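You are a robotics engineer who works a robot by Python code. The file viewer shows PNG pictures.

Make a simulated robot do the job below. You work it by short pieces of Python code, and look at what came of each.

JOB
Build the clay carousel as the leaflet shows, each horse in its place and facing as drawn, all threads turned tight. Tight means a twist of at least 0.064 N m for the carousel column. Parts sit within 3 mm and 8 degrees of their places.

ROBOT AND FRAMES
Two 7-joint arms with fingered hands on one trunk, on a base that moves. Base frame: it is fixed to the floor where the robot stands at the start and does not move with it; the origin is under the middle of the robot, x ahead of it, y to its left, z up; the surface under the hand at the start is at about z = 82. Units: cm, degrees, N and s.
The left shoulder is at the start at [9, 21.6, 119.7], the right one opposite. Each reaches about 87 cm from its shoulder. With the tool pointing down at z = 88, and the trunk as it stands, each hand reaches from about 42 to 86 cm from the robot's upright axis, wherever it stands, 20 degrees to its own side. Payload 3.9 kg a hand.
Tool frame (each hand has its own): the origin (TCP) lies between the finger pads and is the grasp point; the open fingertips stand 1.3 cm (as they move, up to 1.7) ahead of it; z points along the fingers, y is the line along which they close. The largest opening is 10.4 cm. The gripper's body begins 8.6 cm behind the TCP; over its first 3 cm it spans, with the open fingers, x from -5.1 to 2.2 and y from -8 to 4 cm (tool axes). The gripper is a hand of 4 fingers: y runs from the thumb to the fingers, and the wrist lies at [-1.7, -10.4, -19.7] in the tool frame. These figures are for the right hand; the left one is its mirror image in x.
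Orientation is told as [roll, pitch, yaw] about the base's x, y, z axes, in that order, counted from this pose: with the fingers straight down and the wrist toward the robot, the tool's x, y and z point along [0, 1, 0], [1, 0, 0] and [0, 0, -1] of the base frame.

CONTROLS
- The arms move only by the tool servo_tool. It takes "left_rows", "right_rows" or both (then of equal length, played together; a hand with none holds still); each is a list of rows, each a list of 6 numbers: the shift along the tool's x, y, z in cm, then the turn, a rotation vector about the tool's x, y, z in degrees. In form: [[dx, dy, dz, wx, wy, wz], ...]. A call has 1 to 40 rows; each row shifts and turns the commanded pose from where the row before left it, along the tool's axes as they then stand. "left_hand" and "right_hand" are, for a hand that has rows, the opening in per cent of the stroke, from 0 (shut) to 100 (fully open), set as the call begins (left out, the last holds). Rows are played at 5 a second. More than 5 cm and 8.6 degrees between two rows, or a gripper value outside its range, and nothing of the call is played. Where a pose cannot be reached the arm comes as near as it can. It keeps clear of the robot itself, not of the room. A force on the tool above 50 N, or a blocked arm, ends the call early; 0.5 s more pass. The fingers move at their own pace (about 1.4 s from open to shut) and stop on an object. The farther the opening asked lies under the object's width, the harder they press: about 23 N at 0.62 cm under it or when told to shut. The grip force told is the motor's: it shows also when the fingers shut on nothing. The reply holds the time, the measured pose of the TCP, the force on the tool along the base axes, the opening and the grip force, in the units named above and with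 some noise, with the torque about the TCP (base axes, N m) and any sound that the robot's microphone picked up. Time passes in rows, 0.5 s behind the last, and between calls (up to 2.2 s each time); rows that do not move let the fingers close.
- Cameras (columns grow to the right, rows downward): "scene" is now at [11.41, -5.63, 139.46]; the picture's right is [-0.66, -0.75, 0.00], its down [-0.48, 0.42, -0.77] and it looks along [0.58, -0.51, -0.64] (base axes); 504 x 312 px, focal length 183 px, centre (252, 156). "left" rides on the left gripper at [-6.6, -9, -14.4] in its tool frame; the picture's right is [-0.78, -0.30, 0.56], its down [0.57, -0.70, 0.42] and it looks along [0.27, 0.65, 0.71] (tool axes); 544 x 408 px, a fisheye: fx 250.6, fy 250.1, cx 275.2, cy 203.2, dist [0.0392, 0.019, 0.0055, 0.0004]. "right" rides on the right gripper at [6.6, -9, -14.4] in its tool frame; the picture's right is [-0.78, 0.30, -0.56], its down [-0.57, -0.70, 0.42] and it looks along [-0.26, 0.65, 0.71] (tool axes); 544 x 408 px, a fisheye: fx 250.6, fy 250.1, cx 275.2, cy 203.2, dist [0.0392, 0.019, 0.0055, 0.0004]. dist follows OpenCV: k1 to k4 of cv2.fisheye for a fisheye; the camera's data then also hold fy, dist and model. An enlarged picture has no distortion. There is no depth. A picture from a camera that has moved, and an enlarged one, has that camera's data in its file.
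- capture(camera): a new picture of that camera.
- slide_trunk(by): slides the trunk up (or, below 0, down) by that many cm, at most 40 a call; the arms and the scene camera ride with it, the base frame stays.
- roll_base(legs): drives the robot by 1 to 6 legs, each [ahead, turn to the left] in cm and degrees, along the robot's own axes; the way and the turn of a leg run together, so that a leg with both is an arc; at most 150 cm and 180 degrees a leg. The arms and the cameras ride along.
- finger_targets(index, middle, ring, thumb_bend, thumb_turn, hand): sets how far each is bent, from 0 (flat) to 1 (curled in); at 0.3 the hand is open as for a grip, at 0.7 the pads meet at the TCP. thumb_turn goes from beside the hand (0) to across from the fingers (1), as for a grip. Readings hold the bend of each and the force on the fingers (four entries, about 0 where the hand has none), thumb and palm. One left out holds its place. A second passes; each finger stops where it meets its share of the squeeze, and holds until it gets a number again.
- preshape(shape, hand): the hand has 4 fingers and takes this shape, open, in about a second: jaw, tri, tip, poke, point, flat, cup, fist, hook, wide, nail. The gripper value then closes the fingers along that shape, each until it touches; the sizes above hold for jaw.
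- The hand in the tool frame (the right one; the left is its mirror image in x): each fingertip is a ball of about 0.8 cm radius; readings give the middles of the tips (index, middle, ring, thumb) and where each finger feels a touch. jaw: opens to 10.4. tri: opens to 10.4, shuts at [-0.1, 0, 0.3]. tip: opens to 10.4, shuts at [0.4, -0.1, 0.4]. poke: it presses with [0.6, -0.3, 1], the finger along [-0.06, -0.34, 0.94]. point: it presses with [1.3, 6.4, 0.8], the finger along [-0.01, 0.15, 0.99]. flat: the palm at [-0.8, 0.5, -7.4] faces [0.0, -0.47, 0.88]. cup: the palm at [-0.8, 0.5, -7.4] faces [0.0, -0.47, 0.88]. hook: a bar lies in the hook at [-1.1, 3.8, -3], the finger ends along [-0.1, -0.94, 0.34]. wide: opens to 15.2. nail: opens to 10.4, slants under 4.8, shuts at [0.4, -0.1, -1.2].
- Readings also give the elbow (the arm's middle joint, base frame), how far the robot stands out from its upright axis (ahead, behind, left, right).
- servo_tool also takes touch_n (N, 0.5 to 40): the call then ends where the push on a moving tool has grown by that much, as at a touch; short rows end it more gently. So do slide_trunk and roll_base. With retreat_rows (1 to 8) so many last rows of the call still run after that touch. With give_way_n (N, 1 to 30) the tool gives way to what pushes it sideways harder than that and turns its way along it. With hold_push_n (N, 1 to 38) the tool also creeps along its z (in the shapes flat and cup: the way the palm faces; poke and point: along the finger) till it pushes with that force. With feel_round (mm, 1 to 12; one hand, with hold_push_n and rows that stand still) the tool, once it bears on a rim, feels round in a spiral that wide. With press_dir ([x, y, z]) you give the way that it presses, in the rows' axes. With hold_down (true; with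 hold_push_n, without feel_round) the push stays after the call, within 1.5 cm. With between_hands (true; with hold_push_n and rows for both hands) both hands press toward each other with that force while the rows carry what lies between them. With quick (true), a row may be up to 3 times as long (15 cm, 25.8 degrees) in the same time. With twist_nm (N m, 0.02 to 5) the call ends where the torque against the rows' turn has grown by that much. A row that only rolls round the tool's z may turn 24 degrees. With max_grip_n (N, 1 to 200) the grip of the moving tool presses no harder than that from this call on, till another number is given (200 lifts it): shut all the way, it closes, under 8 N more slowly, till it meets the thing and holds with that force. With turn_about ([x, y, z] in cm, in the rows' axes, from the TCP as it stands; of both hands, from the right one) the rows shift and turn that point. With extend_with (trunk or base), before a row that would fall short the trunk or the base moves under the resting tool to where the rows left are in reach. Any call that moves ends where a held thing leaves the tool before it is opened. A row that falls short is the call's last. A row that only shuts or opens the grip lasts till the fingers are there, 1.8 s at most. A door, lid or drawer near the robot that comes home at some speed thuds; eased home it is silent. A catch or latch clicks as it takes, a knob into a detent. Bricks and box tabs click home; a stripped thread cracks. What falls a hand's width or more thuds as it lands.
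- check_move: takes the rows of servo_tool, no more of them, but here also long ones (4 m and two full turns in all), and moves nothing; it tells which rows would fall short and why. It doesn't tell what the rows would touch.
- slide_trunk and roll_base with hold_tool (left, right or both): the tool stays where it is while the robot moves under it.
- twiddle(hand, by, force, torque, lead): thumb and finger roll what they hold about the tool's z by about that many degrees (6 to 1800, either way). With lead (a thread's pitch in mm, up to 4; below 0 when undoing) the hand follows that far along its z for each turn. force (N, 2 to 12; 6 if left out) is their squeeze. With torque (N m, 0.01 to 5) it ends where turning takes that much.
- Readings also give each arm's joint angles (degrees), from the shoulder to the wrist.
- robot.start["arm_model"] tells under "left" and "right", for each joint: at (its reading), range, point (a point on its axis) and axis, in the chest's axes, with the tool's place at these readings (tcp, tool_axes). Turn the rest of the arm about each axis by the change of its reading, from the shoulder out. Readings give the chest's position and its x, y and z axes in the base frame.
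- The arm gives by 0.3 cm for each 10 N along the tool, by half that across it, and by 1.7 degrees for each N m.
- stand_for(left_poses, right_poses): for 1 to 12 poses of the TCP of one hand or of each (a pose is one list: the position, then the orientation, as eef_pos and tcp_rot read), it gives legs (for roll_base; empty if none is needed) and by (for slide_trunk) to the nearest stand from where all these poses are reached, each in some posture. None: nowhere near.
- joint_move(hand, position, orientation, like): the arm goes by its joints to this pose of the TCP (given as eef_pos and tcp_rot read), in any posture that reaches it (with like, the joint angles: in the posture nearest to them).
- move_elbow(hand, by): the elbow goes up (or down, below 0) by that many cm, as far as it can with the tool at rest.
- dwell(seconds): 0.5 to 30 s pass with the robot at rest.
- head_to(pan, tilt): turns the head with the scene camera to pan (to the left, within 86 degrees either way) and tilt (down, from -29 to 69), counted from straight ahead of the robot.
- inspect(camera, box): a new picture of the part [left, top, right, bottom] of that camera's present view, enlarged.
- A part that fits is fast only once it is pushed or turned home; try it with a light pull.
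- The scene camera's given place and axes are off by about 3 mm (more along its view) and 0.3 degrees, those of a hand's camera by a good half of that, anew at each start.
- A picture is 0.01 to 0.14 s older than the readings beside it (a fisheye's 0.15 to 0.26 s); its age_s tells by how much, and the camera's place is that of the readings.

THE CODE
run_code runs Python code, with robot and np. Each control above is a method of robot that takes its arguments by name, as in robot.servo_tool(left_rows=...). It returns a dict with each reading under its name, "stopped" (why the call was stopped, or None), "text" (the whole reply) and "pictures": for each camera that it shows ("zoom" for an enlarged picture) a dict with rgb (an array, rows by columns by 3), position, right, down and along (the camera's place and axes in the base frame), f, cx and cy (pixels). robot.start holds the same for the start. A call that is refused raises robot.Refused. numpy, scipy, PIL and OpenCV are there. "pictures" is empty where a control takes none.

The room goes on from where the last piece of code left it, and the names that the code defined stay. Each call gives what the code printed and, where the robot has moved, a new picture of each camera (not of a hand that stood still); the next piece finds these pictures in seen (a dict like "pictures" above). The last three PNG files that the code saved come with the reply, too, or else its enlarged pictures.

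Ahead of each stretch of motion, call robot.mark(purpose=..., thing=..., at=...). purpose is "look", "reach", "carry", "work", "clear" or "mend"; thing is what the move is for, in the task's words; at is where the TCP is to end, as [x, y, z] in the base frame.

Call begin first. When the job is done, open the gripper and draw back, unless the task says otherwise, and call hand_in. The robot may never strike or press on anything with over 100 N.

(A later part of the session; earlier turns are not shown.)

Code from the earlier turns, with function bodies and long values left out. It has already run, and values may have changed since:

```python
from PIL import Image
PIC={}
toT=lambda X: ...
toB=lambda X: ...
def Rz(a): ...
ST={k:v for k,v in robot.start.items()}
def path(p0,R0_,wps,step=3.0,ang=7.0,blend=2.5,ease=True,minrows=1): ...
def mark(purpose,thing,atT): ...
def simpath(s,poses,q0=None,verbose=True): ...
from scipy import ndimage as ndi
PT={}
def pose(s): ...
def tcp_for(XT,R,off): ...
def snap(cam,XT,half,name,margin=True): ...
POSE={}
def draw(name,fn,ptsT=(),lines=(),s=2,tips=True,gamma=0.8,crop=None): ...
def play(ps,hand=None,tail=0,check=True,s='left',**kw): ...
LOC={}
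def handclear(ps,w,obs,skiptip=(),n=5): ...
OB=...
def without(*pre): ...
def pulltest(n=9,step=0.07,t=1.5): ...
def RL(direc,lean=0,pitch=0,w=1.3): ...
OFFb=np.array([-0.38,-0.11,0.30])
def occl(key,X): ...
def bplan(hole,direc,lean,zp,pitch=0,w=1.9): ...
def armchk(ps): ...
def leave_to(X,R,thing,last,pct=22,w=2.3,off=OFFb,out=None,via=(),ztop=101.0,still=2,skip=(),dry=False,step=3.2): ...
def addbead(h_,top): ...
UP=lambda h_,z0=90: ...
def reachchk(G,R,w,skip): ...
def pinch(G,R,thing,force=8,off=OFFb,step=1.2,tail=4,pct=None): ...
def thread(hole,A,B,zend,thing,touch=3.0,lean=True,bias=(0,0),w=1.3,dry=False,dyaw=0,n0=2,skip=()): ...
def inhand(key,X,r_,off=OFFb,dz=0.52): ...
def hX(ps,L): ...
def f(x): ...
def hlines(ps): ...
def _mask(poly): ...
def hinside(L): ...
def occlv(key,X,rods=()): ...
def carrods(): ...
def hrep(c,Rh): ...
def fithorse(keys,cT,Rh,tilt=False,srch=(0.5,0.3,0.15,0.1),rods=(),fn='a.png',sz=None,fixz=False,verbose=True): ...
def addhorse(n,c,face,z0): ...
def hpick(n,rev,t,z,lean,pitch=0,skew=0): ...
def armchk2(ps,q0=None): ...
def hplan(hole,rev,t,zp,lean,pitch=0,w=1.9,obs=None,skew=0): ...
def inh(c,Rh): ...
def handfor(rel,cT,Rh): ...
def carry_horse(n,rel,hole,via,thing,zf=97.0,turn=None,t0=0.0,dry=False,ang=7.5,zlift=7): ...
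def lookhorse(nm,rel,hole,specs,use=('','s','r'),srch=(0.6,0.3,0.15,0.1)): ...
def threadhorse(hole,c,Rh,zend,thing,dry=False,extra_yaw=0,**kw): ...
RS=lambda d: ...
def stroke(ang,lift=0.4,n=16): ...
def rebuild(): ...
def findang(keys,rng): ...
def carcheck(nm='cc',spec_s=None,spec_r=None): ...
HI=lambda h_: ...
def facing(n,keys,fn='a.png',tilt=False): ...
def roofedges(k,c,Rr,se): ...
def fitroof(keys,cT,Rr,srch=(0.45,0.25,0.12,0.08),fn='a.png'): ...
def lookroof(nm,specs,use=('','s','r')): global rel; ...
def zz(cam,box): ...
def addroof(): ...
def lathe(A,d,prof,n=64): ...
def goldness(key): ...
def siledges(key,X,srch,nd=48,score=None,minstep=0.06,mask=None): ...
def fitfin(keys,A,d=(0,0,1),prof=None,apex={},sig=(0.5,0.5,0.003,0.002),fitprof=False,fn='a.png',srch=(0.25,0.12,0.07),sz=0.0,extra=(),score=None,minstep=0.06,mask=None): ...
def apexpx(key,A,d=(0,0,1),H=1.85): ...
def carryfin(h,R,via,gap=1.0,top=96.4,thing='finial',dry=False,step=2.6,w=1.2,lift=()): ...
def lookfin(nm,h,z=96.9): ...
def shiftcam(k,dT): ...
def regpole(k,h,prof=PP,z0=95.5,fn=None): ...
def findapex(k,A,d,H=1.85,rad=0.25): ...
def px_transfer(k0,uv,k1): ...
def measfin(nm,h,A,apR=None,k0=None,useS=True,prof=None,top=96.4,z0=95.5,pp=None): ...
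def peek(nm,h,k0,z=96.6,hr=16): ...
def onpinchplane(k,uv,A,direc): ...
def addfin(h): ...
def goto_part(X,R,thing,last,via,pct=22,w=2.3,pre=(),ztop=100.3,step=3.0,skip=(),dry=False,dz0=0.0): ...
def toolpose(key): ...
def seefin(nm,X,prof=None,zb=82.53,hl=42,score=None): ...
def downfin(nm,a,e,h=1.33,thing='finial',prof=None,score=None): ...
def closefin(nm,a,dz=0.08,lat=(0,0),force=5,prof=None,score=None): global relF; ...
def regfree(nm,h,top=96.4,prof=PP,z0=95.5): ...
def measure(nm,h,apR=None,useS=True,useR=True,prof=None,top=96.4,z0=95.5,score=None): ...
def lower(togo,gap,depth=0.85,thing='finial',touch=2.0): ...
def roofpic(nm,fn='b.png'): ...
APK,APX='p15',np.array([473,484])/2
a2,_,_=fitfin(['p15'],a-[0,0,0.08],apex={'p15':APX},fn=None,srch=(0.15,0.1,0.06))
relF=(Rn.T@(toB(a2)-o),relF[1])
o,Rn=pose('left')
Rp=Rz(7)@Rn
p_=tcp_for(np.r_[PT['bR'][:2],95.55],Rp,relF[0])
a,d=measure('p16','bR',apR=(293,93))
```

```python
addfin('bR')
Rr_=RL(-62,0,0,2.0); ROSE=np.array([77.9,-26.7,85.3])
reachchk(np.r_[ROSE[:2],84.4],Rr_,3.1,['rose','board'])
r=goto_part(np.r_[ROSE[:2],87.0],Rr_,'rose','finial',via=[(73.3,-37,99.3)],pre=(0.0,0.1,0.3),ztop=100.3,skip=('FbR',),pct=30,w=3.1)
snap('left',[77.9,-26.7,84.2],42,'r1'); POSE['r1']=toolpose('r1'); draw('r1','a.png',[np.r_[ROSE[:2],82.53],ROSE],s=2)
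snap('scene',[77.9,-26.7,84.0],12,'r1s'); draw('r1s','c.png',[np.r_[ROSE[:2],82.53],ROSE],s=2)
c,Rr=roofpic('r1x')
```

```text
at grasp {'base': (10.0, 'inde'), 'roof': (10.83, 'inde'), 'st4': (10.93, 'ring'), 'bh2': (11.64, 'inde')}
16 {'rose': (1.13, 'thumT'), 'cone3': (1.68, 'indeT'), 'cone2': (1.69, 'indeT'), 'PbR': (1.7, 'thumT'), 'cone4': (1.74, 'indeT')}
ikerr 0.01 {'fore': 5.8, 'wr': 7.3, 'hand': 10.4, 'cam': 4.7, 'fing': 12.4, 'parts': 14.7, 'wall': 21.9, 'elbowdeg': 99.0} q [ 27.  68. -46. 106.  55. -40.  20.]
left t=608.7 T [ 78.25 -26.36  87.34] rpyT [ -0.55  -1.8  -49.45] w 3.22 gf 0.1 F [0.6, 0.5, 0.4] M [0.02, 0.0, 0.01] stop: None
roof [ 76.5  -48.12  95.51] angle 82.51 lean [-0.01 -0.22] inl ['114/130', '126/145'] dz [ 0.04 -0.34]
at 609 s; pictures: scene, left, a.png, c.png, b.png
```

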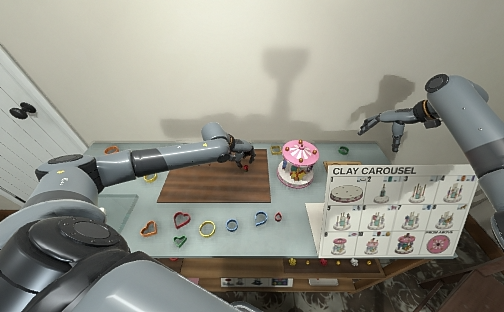

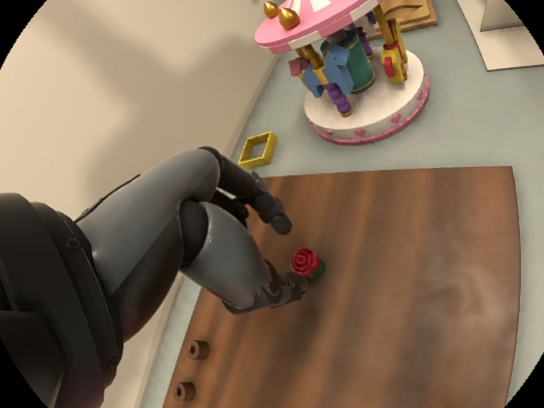

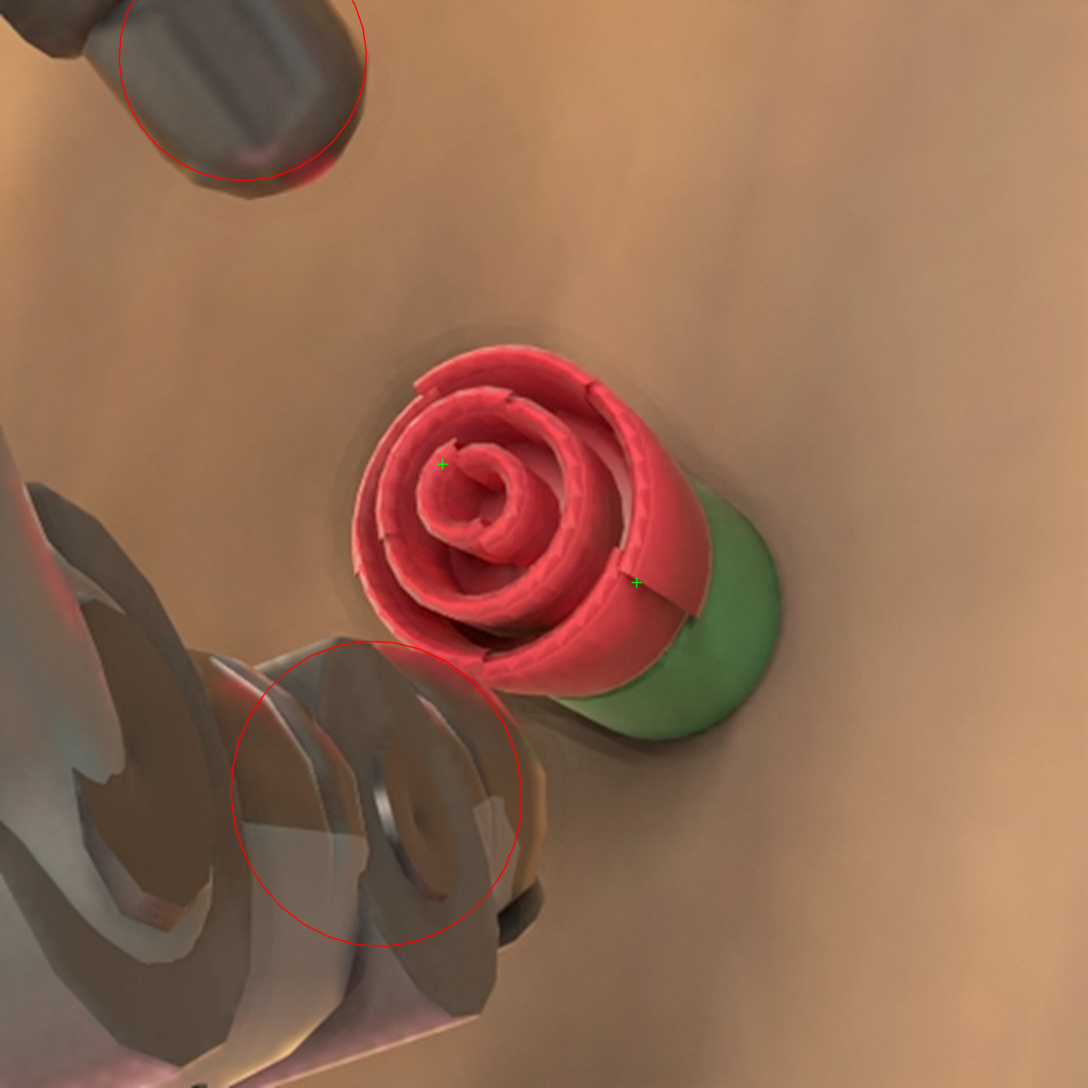

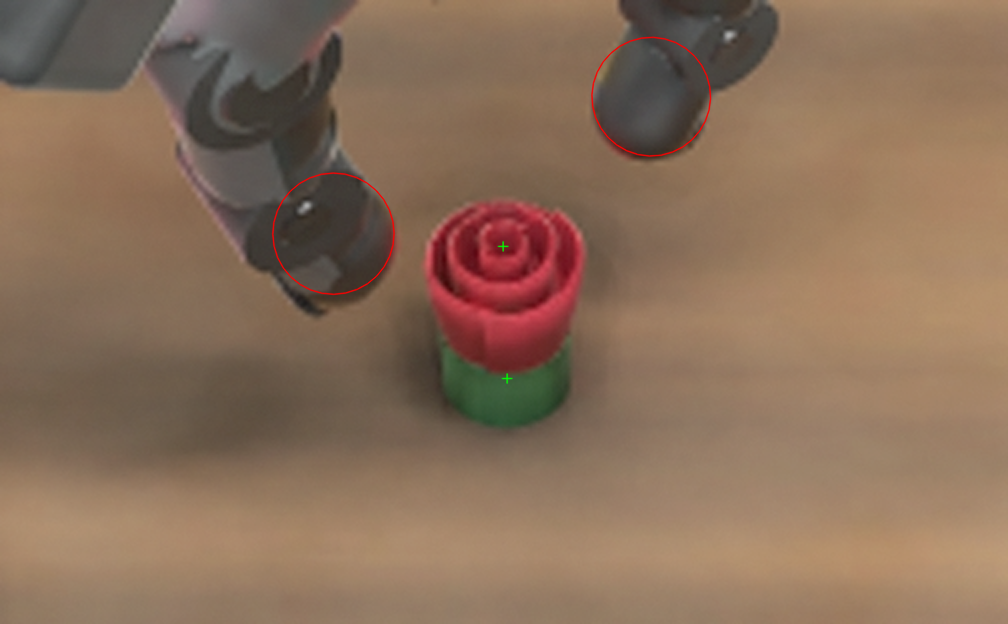

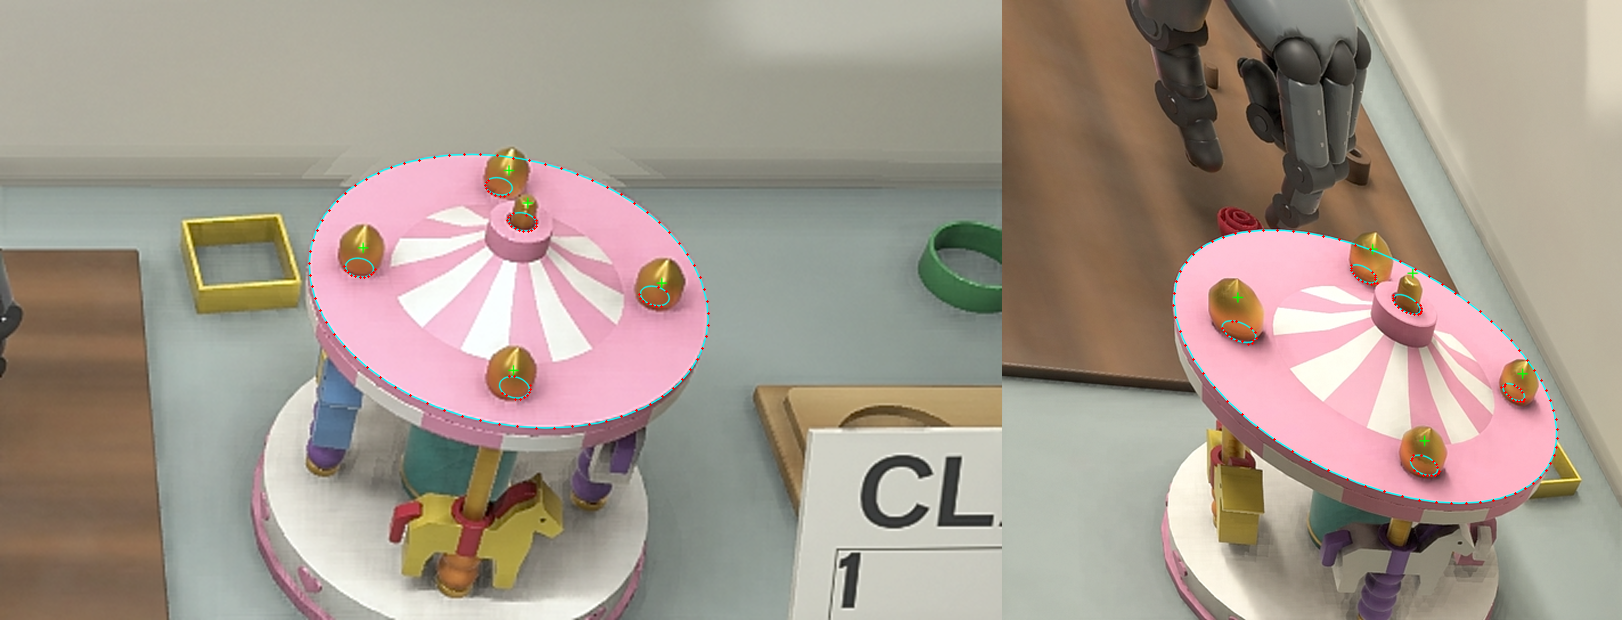

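```python
def rosescore(key):
    im=ndi.gaussian_filter(np.array(PIC[key]['rgb'],float),(0.7,0.7,0))+4; r,g,b=im[...,0],im[...,1],im[...,2]
    red=np.clip((r/g-1.7)/0.6,0,1); green=np.clip((g/r-1.0)/0.35,0,1)*np.clip((g/b-1.05)/0.2,0,1)
    return np.maximum(red,green)*0.5
RP=[(0.87,0),(0.92,1.15),(1.05,2.55),(0.0,2.8)]
a,d,pr=fitfin(['r1'],[77.75,-26.6,82.53],prof=RP,score=rosescore,fitprof=True,srch=(0.3,0.15,0.08),apex={'r1':np.array([468,490])/2})
a_s,_,prs=fitfin(['r1s'],[77.9,-26.7,82.53],prof=pr,score=rosescore,fitprof=True,srch=(0.3,0.15,0.08),fn='b.png',apex={'r1s':np.array([503,242])/2})
o,Rn=POSE['r1']; print(a-toT(o+Rn@OFFb))
```

```text
foot [ 77.6  -26.54  82.53] lean [-0.02 -0.15] inl ['32/42'] dz [0.] [[0.83, 0.0], [0.73, 1.17], [1.05, 2.47], [0.0, 2.87]]
foot [ 77.87 -26.7   82.53] lean [ 0.01 -0.05] inl ['37/44'] dz [-0.] [[0.85, 0.0], [0.73, 1.17], [1.07, 2.52], [0.0, 2.89]]
[-0.29 -0.   -4.51]
at 609 s; pictures: a.png, b.png
```

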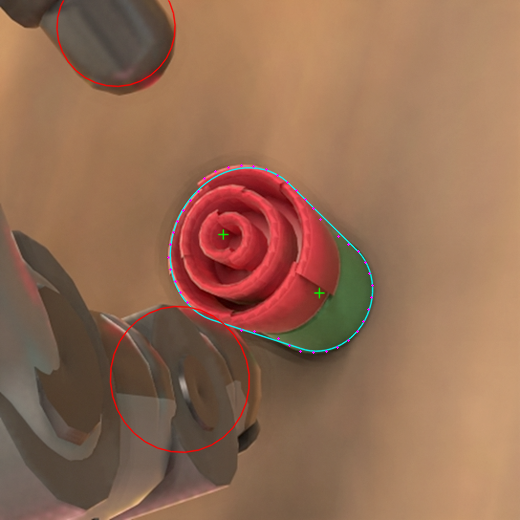

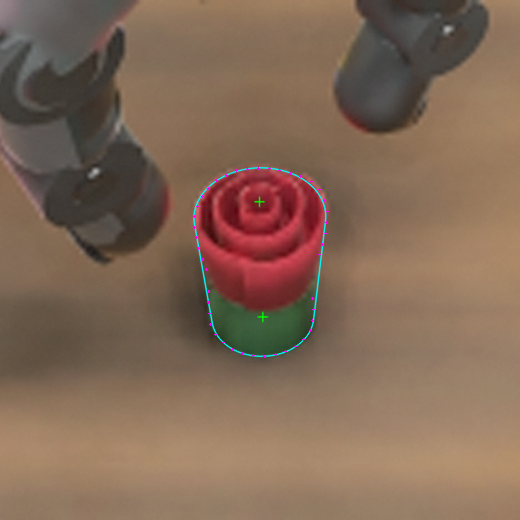

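```python
RP=[(0.84,0),(0.84,1.15),(1.06,2.5),(0.0,2.88)]
o,Rn=pose('left'); ex=toB(np.array([-0.15,-0.03,0])); mark('reach','rose',toT(o+ex)-[0,0,2.75])
r=play([(o+ex*min(1,(i+1)/2)-[0,0,z],Rn) for i,z in enumerate((0.35,0.9,1.5,2.05,2.5,2.75))],touch_n=2.5,check=False); print(ST['left_fingertips'])
a,e=seefin('r2',[77.75,-26.6],prof=RP,score=rosescore); o,Rn=POSE['r2']; print('in tool',Rn.T@(toB(a+[0,0,1.7])-o))
```

```text
left t=610.5 T [ 78.13 -26.6   84.61] rpyT [ -0.64  -1.76 -49.46] w 3.22 gf 0.2 F [0.3, 0.2, -0.7] M [0.0, 0.0, 0.0] stop: None
[[-0.91, 2.29, 0.37], [1.12, -0.27, -4.56], [2.94, -0.68, -5.38], [0.01, -2.43, 0.34]]
foot [ 77.95 -26.83  82.53] lean [ 0.05 -0.02] inl ['25/35'] dz [0.] 
pinch [ 77.77 -26.78  84.31] foot - pinch [ 0.18 -0.05 -1.78]
in tool [-0.28  0.04  0.38]
at 610 s; pictures: scene, left, a.png
```

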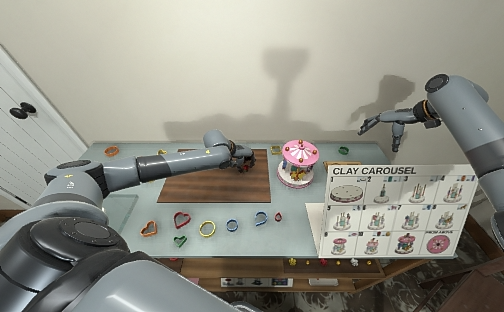

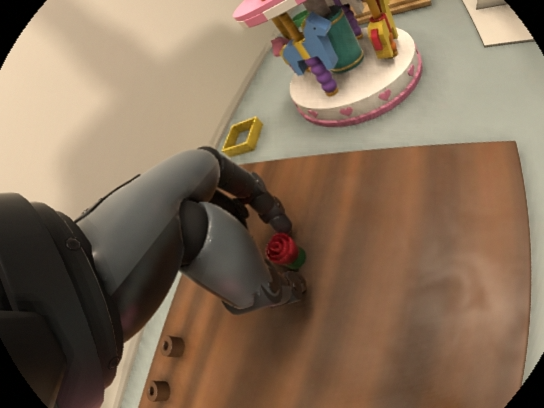

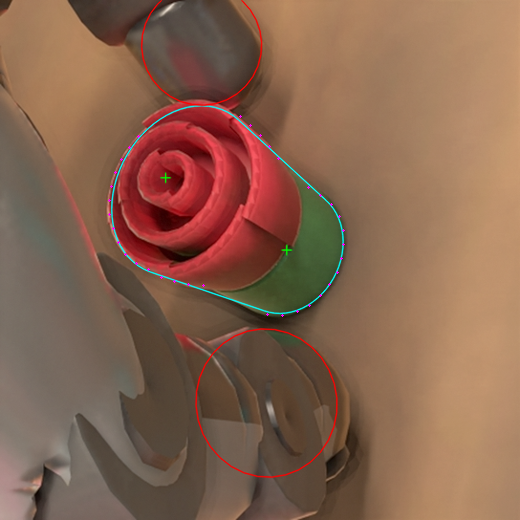

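```python
o,Rn=pose('left'); ST['left_touch']=None
r=play([(o+toB(np.array([0.15,-0.05,0])),Rn)],hand=0,tail=4,max_grip_n=6,check=False); print(ST['left_fingertips'],ST['left_finger forces'],ST['left_touch'])
a,e=seefin('r3',a,prof=RP,score=rosescore); o,Rn=POSE['r3']; print('in tool',Rn.T@(toB(a+[0,0,1.7])-o))
relF=(Rn.T@(toB(a)-o),Rn.T@np.array([0,0,1.])); draw('r3','b.png',s=2)
for i in (0,3):
    t=ST['left_touch'][i]
    if t: print('touch',toT(o+Rn@np.array(t))-a,'mid',toT(o+Rn@np.array(ST['left_fingertips'][i]))-a)
```

```text
left t=612.0 T [ 78.32 -26.54  84.55] rpyT [ -0.57  -1.95 -49.48] w 1.46 gf 6.6 F [0.1, -0.2, 0.2] M [0.01, 0.02, 0.0] stop: None
[[-0.79, 1.58, 0.33], [1.09, -0.33, -5.15], [3.04, -0.72, -5.89], [0.06, -1.53, 0.28]] [5.1, 0.0, 0.1, 0.1, 5.4, 0.0] [[-0.57, 0.99, 0.29], None, None, [-0.2, -0.94, 0.17]]
foot [ 78.28 -26.9   82.53] lean [0.02 0.01] inl ['19/27'] dz [0.] 
pinch [ 77.97 -26.71  84.25] foot - pinch [ 0.31 -0.19 -1.72]
in tool [-0.27  0.24  0.33]
touch [ 0.26 -0.77  1.77] mid [ 0.47 -1.36  1.75]
touch [-0.72  0.94  1.82] mid [-0.9   1.55  1.69]
at 612 s; pictures: scene, left, a.png, b.png
```

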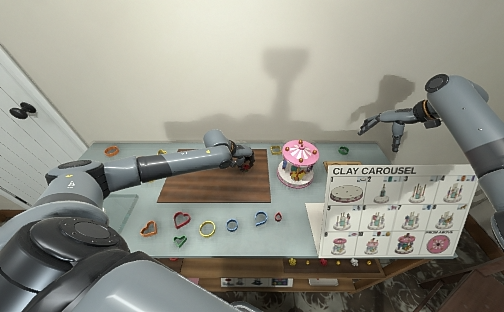

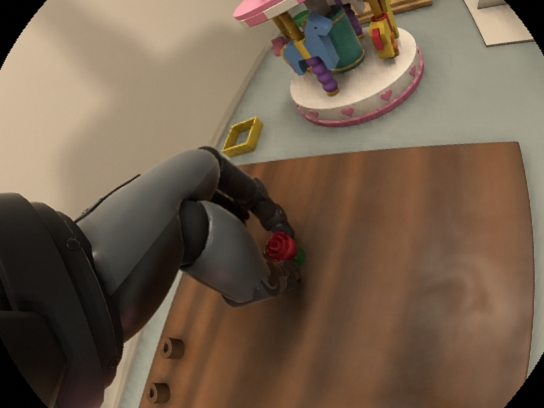

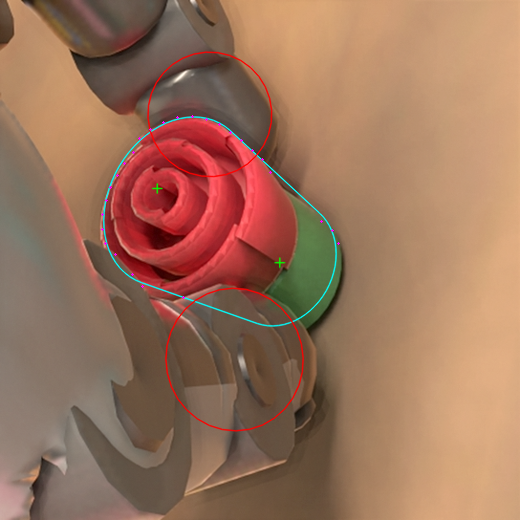

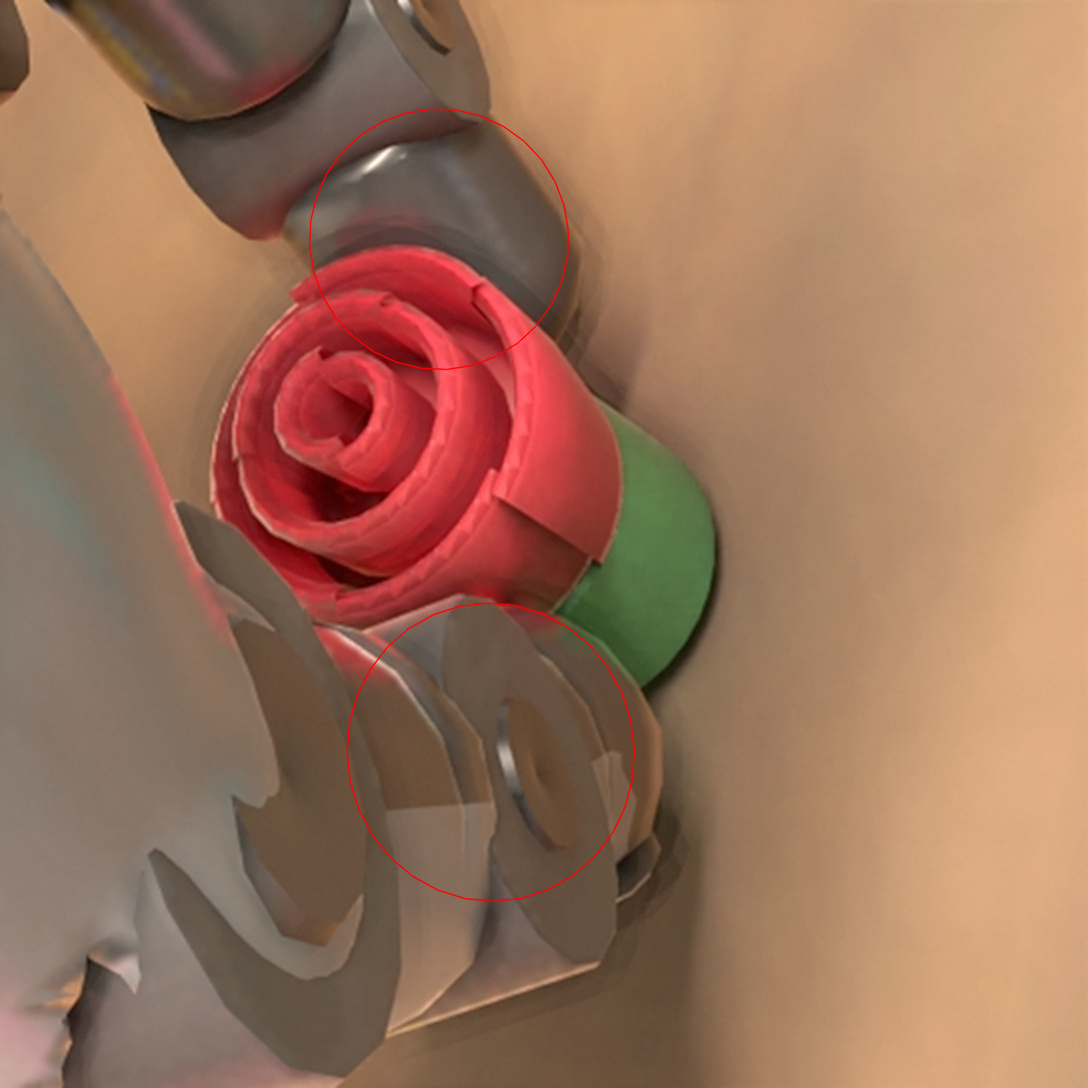

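```python
OB.pop('rose',None); APK,APX='r3',np.array([326,403])/2
a2,_,_=fitfin(['r3'],a+[-0.15,0.08,0.15],prof=RP,score=rosescore,apex={'r3':APX},sig=(0.5,0,0.3,0.002),fn=None,srch=(0.2,0.12,0.08)); o,Rn=POSE['r3']; print(Rn.T@(toB(a2)-o),relF[0])
relF=(np.array([-0.385,0.03,0.23])+Rn.T@np.array([0,0,-1.7]),relF[1]); print(relF[0])
o,Rn=pose('left')
r=carryfin('bC',Rn,[(77.8,-28,92),(77.2,-37.5,100.3)],lift=(0.25,0.7,1.4),step=2.8,gap=0.9,top=99.35,thing='rose',w=1.9)
def lookrose(nm):
    X=np.r_[PT['bC'][:2],100.3]; snap('left',X+[0,0,0.6],60,nm); snap('scene',X,12,nm+'s'); snap('right',X,22,nm+'r'); snap('left',PT['bC']+[0,0,11],135,nm+'w')
    LOC[nm+'s']=LOC['f1s']; LOC[nm+'r']=LOC['f1r']; ims=[]
    for k in (nm,nm+'s',nm+'r'):
        H_,W_=PIC[k]['rgb'].shape[:2]; im=draw(k,None,[np.r_[PT['bC'][:2],99.35]],s=520/H_,tips=False); ims.append(im[:520,max(0,(im.shape[1]-520)//2):][:,:520])
    Image.fromarray(np.hstack(ims)).save('a.png')
lookrose('r4')
PN=[(0.39,0),(0.39,0.7),(0.26,0.95)]
regpole('r4r','bC',PN,98.4,fn='b.png'); regpole('r4s','bC',PN,98.4,fn='c.png')
```

```text
foot [ 77.89 -26.73  82.98] lean [ 0.04 -0.05] inl ['22/34'] dz [0.] 
[-0.44 -0.19  1.57] [-0.25  0.18  2.03]
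[-0.37 -0.03  1.93]
17 load [(0.6, 'pin'), (1.5, 'knob'), (2.4, 'board'), (2.8, 'cone7')] hand {'pin': (1.97, 'indeT'), 'knob': (2.63, 'indeT'), 'board': (3.42, 'thumT'), 'cone7': (3.85, 'thumT')}
ikerr 0.01 {'fore': 8.8, 'wr': 10.3, 'hand': 14.6, 'cam': 9.0, 'fing': 15.1, 'parts': 13.9, 'wall': 21.8, 'elbowdeg': 98.3} q [ 57.  45. -52.  98.  51. -65.  35.]
left t=615.9 T [ 76.65 -47.91 102.04] rpyT [ -0.39  -1.79 -49.42] w 1.49 gf 5.8 F [-0.2, -0.9, 0.2] M [0.02, -0.01, -0.01] stop: None
[[-0.79, 1.58, 0.33], [1.08, -0.26, -5.68], [2.99, -0.49, -6.46], [0.08, -1.5, 0.29]] [5.1, 0.1, 0.0, 0.0, 5.3, 0.1] [[-0.52, 1.0, 0.34], None, None, [-0.22, -0.91, 0.09]]
foot [ 76.3  -48.51  98.4 ] lean [-0.01  0.01] inl ['27/27'] dz [-0.] 
foot [ 76.41 -48.08  98.4 ] lean [0.   0.01] inl ['17/28'] dz [0.]
at 616 s; pictures: scene, left, a.png, b.png, c.png
```

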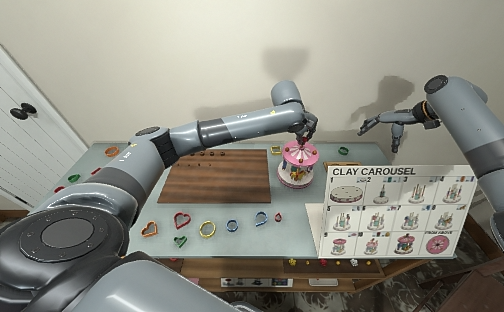

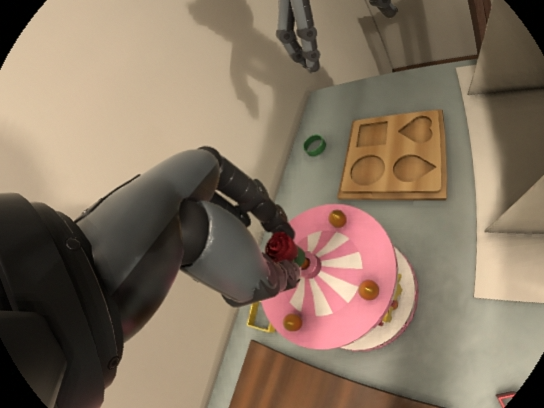

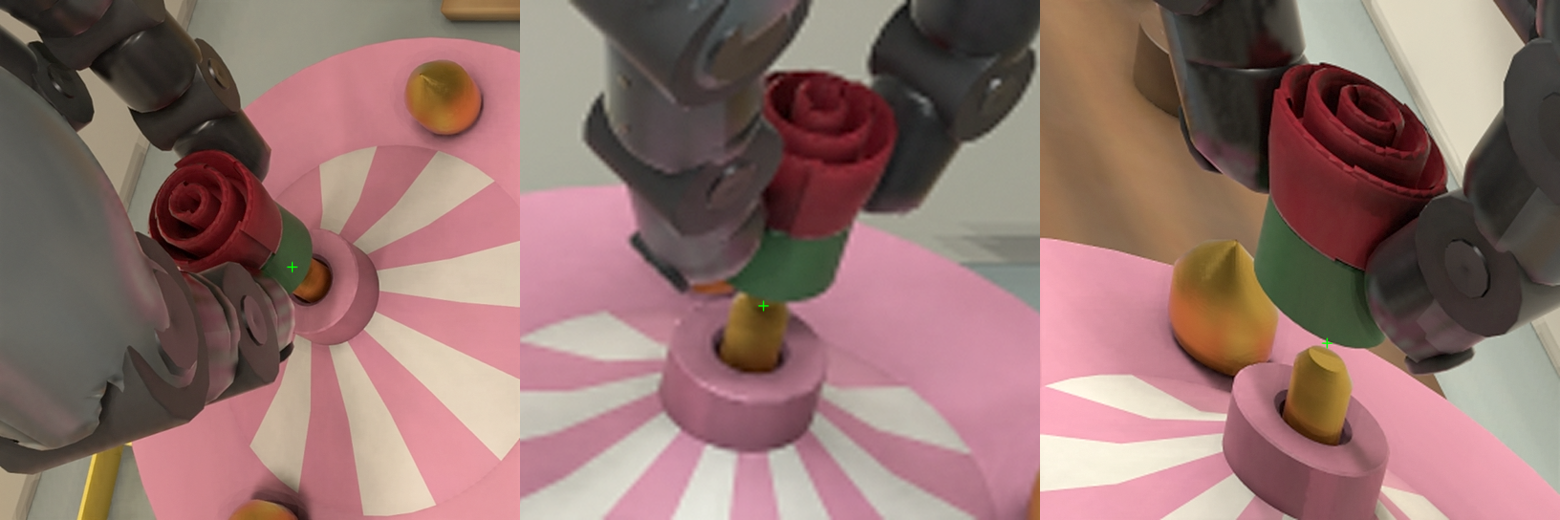

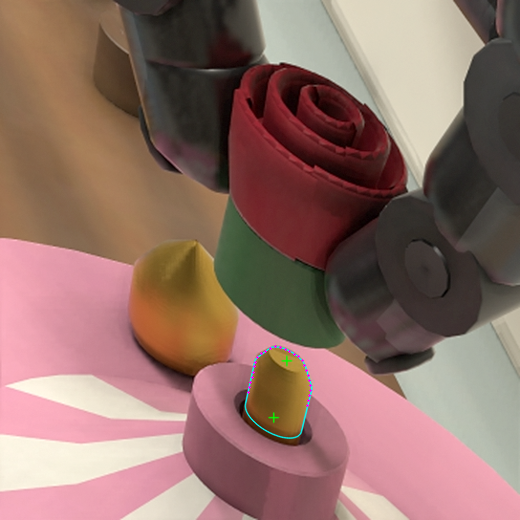

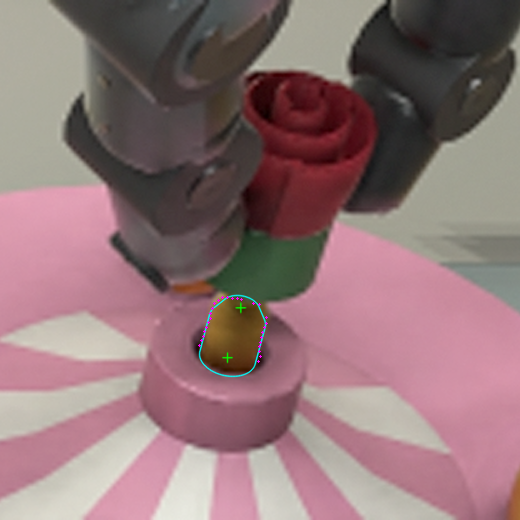

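```python
nm='r4'; LOC.pop(nm,None); LOC.pop(nm+'w',None)
c,Rr=fitroof([nm+'w'],np.array([76.45,-48.12,95.5]),80.0,fn='b.png'); sh=np.r_[PT['bC'][:2],95.55]-c; shiftcam(nm,sh); POSE[nm]=toolpose(nm); o,Rn=POSE[nm]; A=toT(o+Rn@relF[0])+sh; print(A)
ap={'r4':px_transfer(APK,APX,'r4'),'r4r':np.array([328,102])*544/520,'r4s':np.array([299+160,95])*312/520}
a,d,_=fitfin(['r4','r4r','r4s'],A,prof=RP,score=rosescore,apex=ap,sig=(0.5,0,0.3,0.05),sz=0.12,extra=[np.r_[PT['bC'][:2],99.35],np.r_[PT['bC'][:2],98.4]],srch=(0.3,0.15,0.08,0.06))
print('to go',PT['bC'][:2]-a[:2],'gap',a[2]-99.35)
a_,d_,_=fitfin(['r4r','r4s'],a,prof=RP,score=rosescore,apex={k:ap[k] for k in('r4r','r4s')},sig=(0.5,0,0.3,0.05),sz=0.12,fn=None,srch=(0.15,0.08,0.06)); print('side cameras',PT['bC'][:2]-a_[:2])
```

```text
roof [ 76.67 -48.15  95.29] angle 82.76 lean [-0.56  0.14] inl ['115/132'] dz [0.]
[ 76.16 -48.15 100.38]
foot [ 76.23 -48.03 100.37] lean [ 0.33 -2.78] inl ['21/25', '24/33', '19/26'] dz [ 0.03 -0.14  0.06] 
to go [ 0.22 -0.09] gap 1.0160775770035002
foot [ 76.26 -48.   100.32] lean [-0.48 -1.41] inl ['29/33', '15/21'] dz [-0.12  0.1 ] 
side cameras [ 0.19 -0.12]
at 616 s; pictures: b.png, a.png
```

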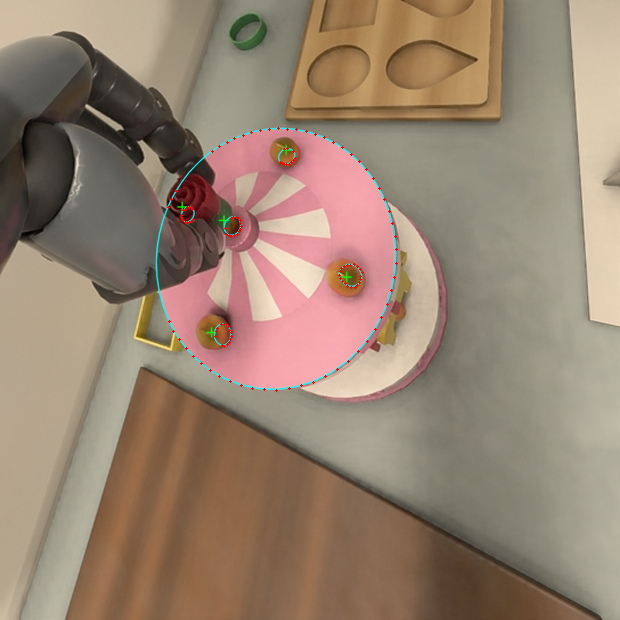

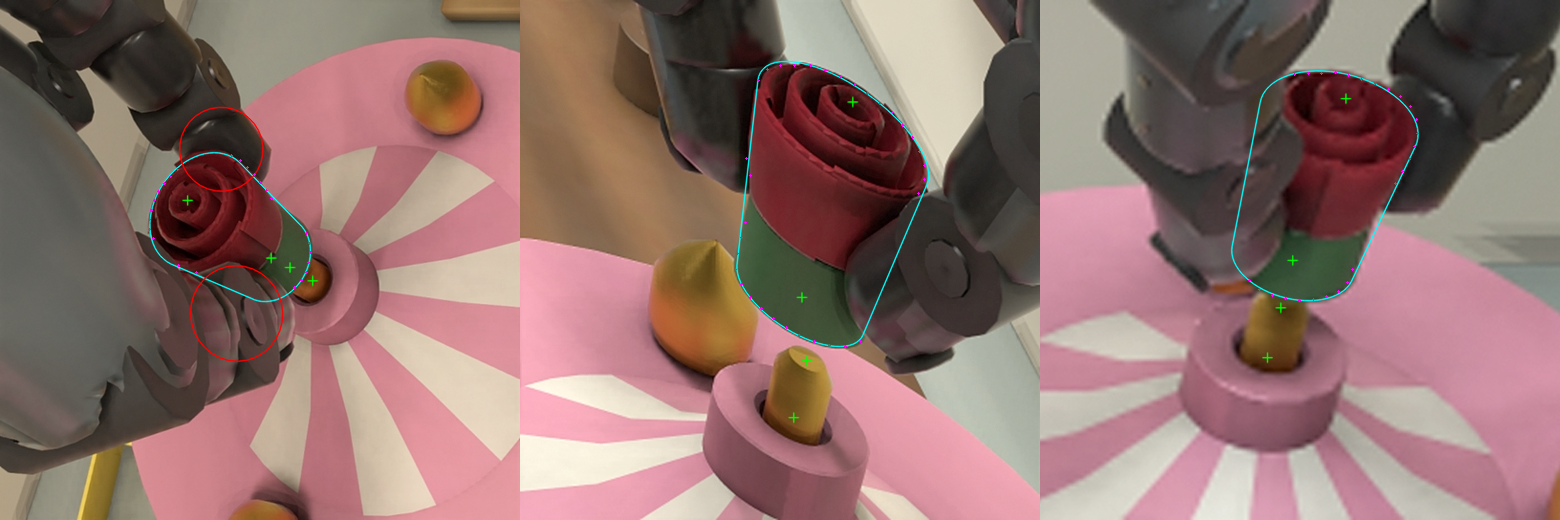

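```python
r=lower([0.18,-0.08],0.95,1.2,thing='rose',touch=2.8)
def peekrose(nm,k0='r4'):
    X=np.r_[PT['bC'][:2],99.5]; snap('left',X+[0,0,0.3],60,nm); snap('scene',X,12,nm+'s'); snap('right',X,22,nm+'r'); LOC[nm+'s']=LOC[k0+'s'].copy(); LOC[nm+'r']=LOC[k0+'r'].copy(); ims=[]
    for k in (nm,nm+'s',nm+'r'):
        H_,W_=PIC[k]['rgb'].shape[:2]; im=draw(k,None,[],s=520/H_,tips=False); ims.append(im[:520,max(0,(im.shape[1]-520)//2):][:,:520])
    Image.fromarray(np.hstack(ims)).save('b.png')
peekrose('r5')
```

```text
left t=618.6 T [ 76.97 -48.16 100.22] rpyT [ -0.34  -1.77 -49.53] w 1.4 gf 6.0 F [0.3, 0.5, -0.5] M [0.02, -0.02, 0.01] stop: stopped in row 11 (left hand): the force on the tool changed by as much as was asked; the commanded pose now lies on the row's line, as far along as the tool got
['heard: snap', "stopped in row 11 (left hand): the force on the tool changed by as much as was asked; the commanded pose now lies on the row's line, as far along as the tool got"]
sank 1.83 of 2.15 [[-0.79, 1.47, 0.41], [1.08, -0.26, -5.68], [2.98, -0.41, -6.4], [0.02, -1.62, 0.38]] [5.5, 0.0, 0.0, 0.1, 5.6, 0.0] [[-0.58, 0.83, 0.19], None, None, [-0.17, -1.03, 0.19]]
at 619 s; pictures: scene, left, b.png
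```

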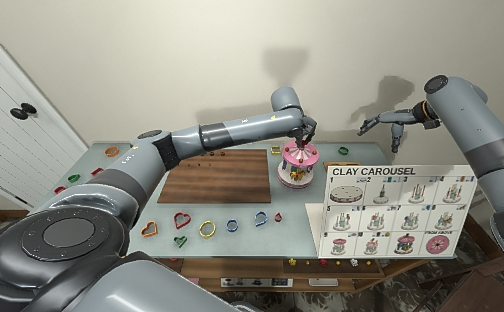

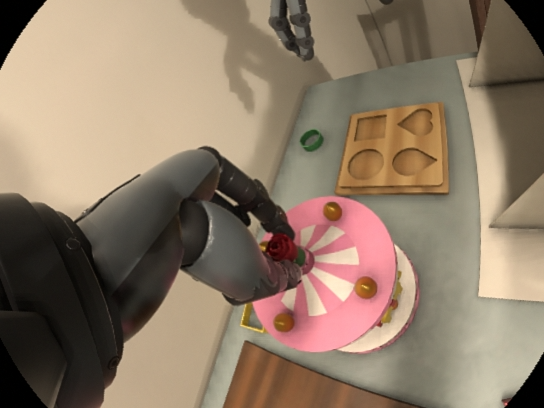

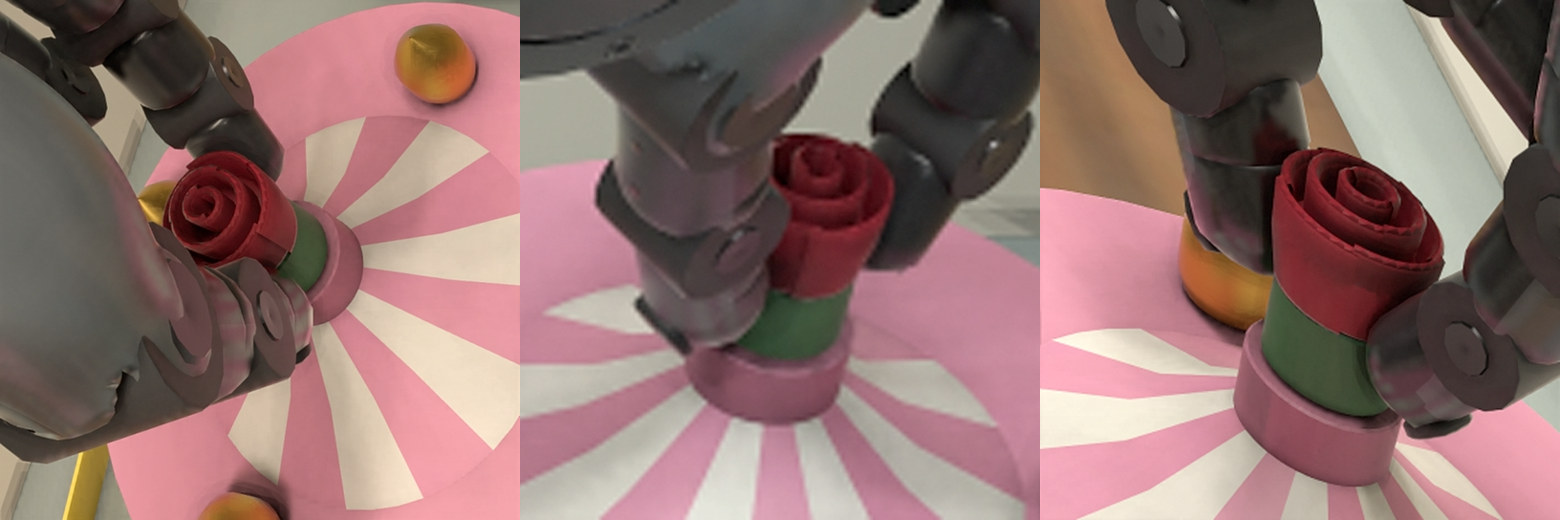

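```python
mark('work','rose',toT(pose('left')[0])+[0,0,0.3]); ST['left_touch']=None
r=pulltest(n=7,step=0.07,t=2.0); print(ST['left_finger forces'],ST['left_touch'])
peekrose('r6')
```

```text
left t=619.9 T [ 77.01 -48.17 100.23] rpyT [ -0.34  -1.8  -49.54] w 1.28 gf 6.4 F [-0.4, 0.4, -0.1] M [0.04, 0.01, -0.02] stop: stopped in row 4 (left hand): the force on the tool changed by as much as was asked; the commanded pose now lies on the row's line, as far along as the tool got
["stopped in row 4 (left hand): the force on the tool changed by as much as was asked; the commanded pose now lies on the row's line, as far along as the tool got"]
rose 0.01 held
[5.0, 0.1, 0.1, 0.0, 5.3, 0.1] [[-0.65, 0.85, 0.3], None, None, [-0.26, -1.02, 0.15]]
at 620 s; pictures: scene, b.png
```

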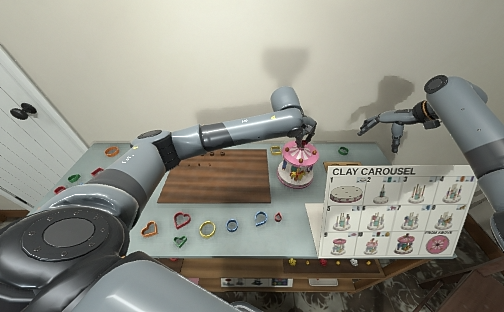

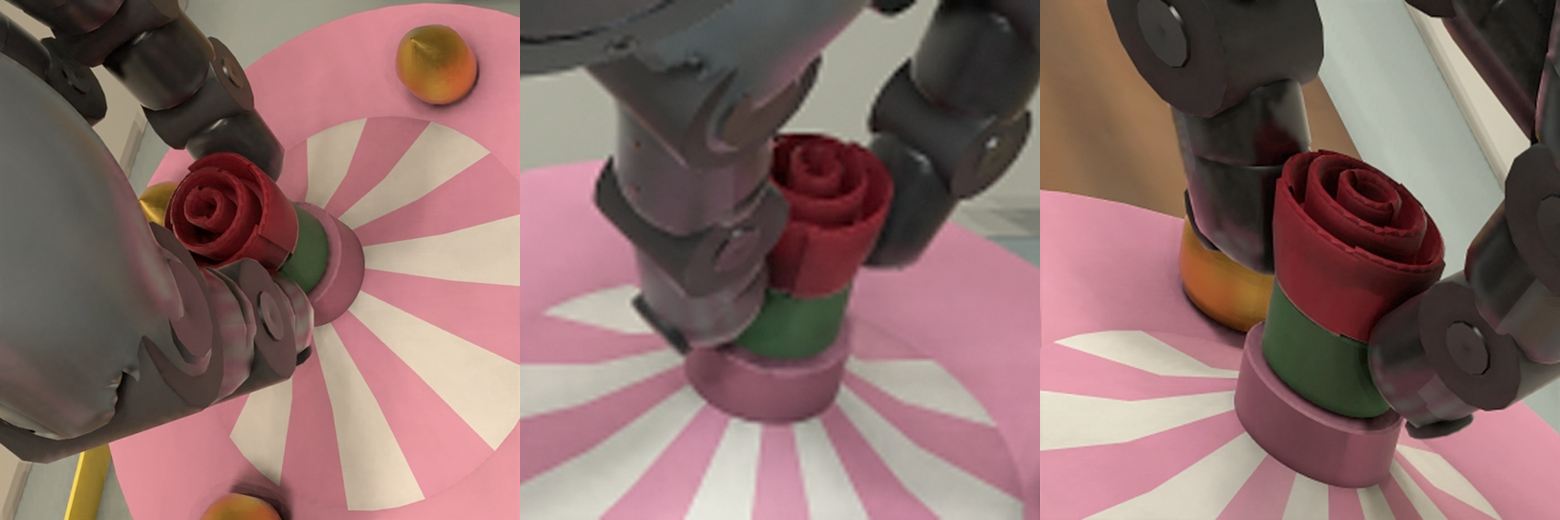

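```python
OB['rose']=(PT['bC'][0],PT['bC'][1],98.4,101.35,1.1)
RF=RL(-50,0,0,0.8); OFFp=np.array([-0.37,-0.15,0.27])
o,Rn=pose('left'); G=toT(o+Rn@OFFb); H=PT['bF']
wps=[(tcp_for(np.r_[G[:2],103.3],Rn,OFFb),Rn),(tcp_for(np.r_[H[:2],103.0],RF,OFFp),RF)]
ps=[(o,Rn)]*2+path(o,Rn,wps,step=2.0,blend=1.0)
ps2=path(*ps[-1],[(tcp_for(np.r_[H[:2],98.9],RF,OFFp),RF)],step=1.4)
print(len(ps),handclear(ps[2:],3.0,OB,n=4),handclear(ps2,2.0,OB,n=4),handclear([(tcp_for(np.r_[H[:2],97.2],RF,OFFp),RF)],0.8,without('FbF','PbF'),n=3)); simpath('left',ps+ps2)
mark('clear','rose',np.r_[G[:2],103.5]); r=play(ps,hand=29)
mark('reach','finial',np.r_[H[:2],97.6]); o,Rn=pose('left')
r=play(path(o,Rn,[(tcp_for(np.r_[H[:2],99.0],RF,OFFp),RF)],step=1.3),hand=7,tail=1); print(ST['left_fingertips'])
lookfin('s4','bF',z=97.3)
```

```text
9 {'rose': (0.12, 'thumT'), 'pin': (1.24, 'thumT'), 'knob': (1.52, 'thumT'), 'cone7': (2.68, 'thumT')} {'FbF': (0.83, 'thumT'), 'PbF': (1.88, 'thumT'), 'cone3': (2.26, 'indeT'), 'cone2': (2.28, 'indeT')} {'roof': (0.73, 'thumT'), 'cone0': (0.83, 'indeT'), 'cone1': (0.83, 'indeT')}
ikerr 0.02 {'fore': 7.7, 'wr': 9.2, 'hand': 14.2, 'cam': 8.2, 'fing': 15.1, 'parts': 13.9, 'wall': 23.1, 'elbowdeg': 96.3} q [ 49.  49. -52. 104.  38. -69.  55.]
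left t=623.0 T [ 77.59 -42.56 103.44] rpyT [ -0.93  -2.61 -30.89] w 3.22 gf 0.0 F [0.2, 0.5, 0.0] M [-0.02, -0.01, -0.01] stop: None
left t=624.5 T [ 77.81 -42.7   99.27] rpyT [ -0.86  -2.62 -30.99] w 0.47 gf 0.2 F [-0.4, -0.3, -0.3] M [-0.02, -0.01, 0.0] stop: None
[[-0.83, 1.03, 0.46], [1.06, -0.25, -4.54], [3.01, -0.7, -5.43], [-0.07, -1.2, 0.28]]
foot by arm [ 77.65 -43.07  97.35]
at 625 s; pictures: scene, left, a.png, b.png
```

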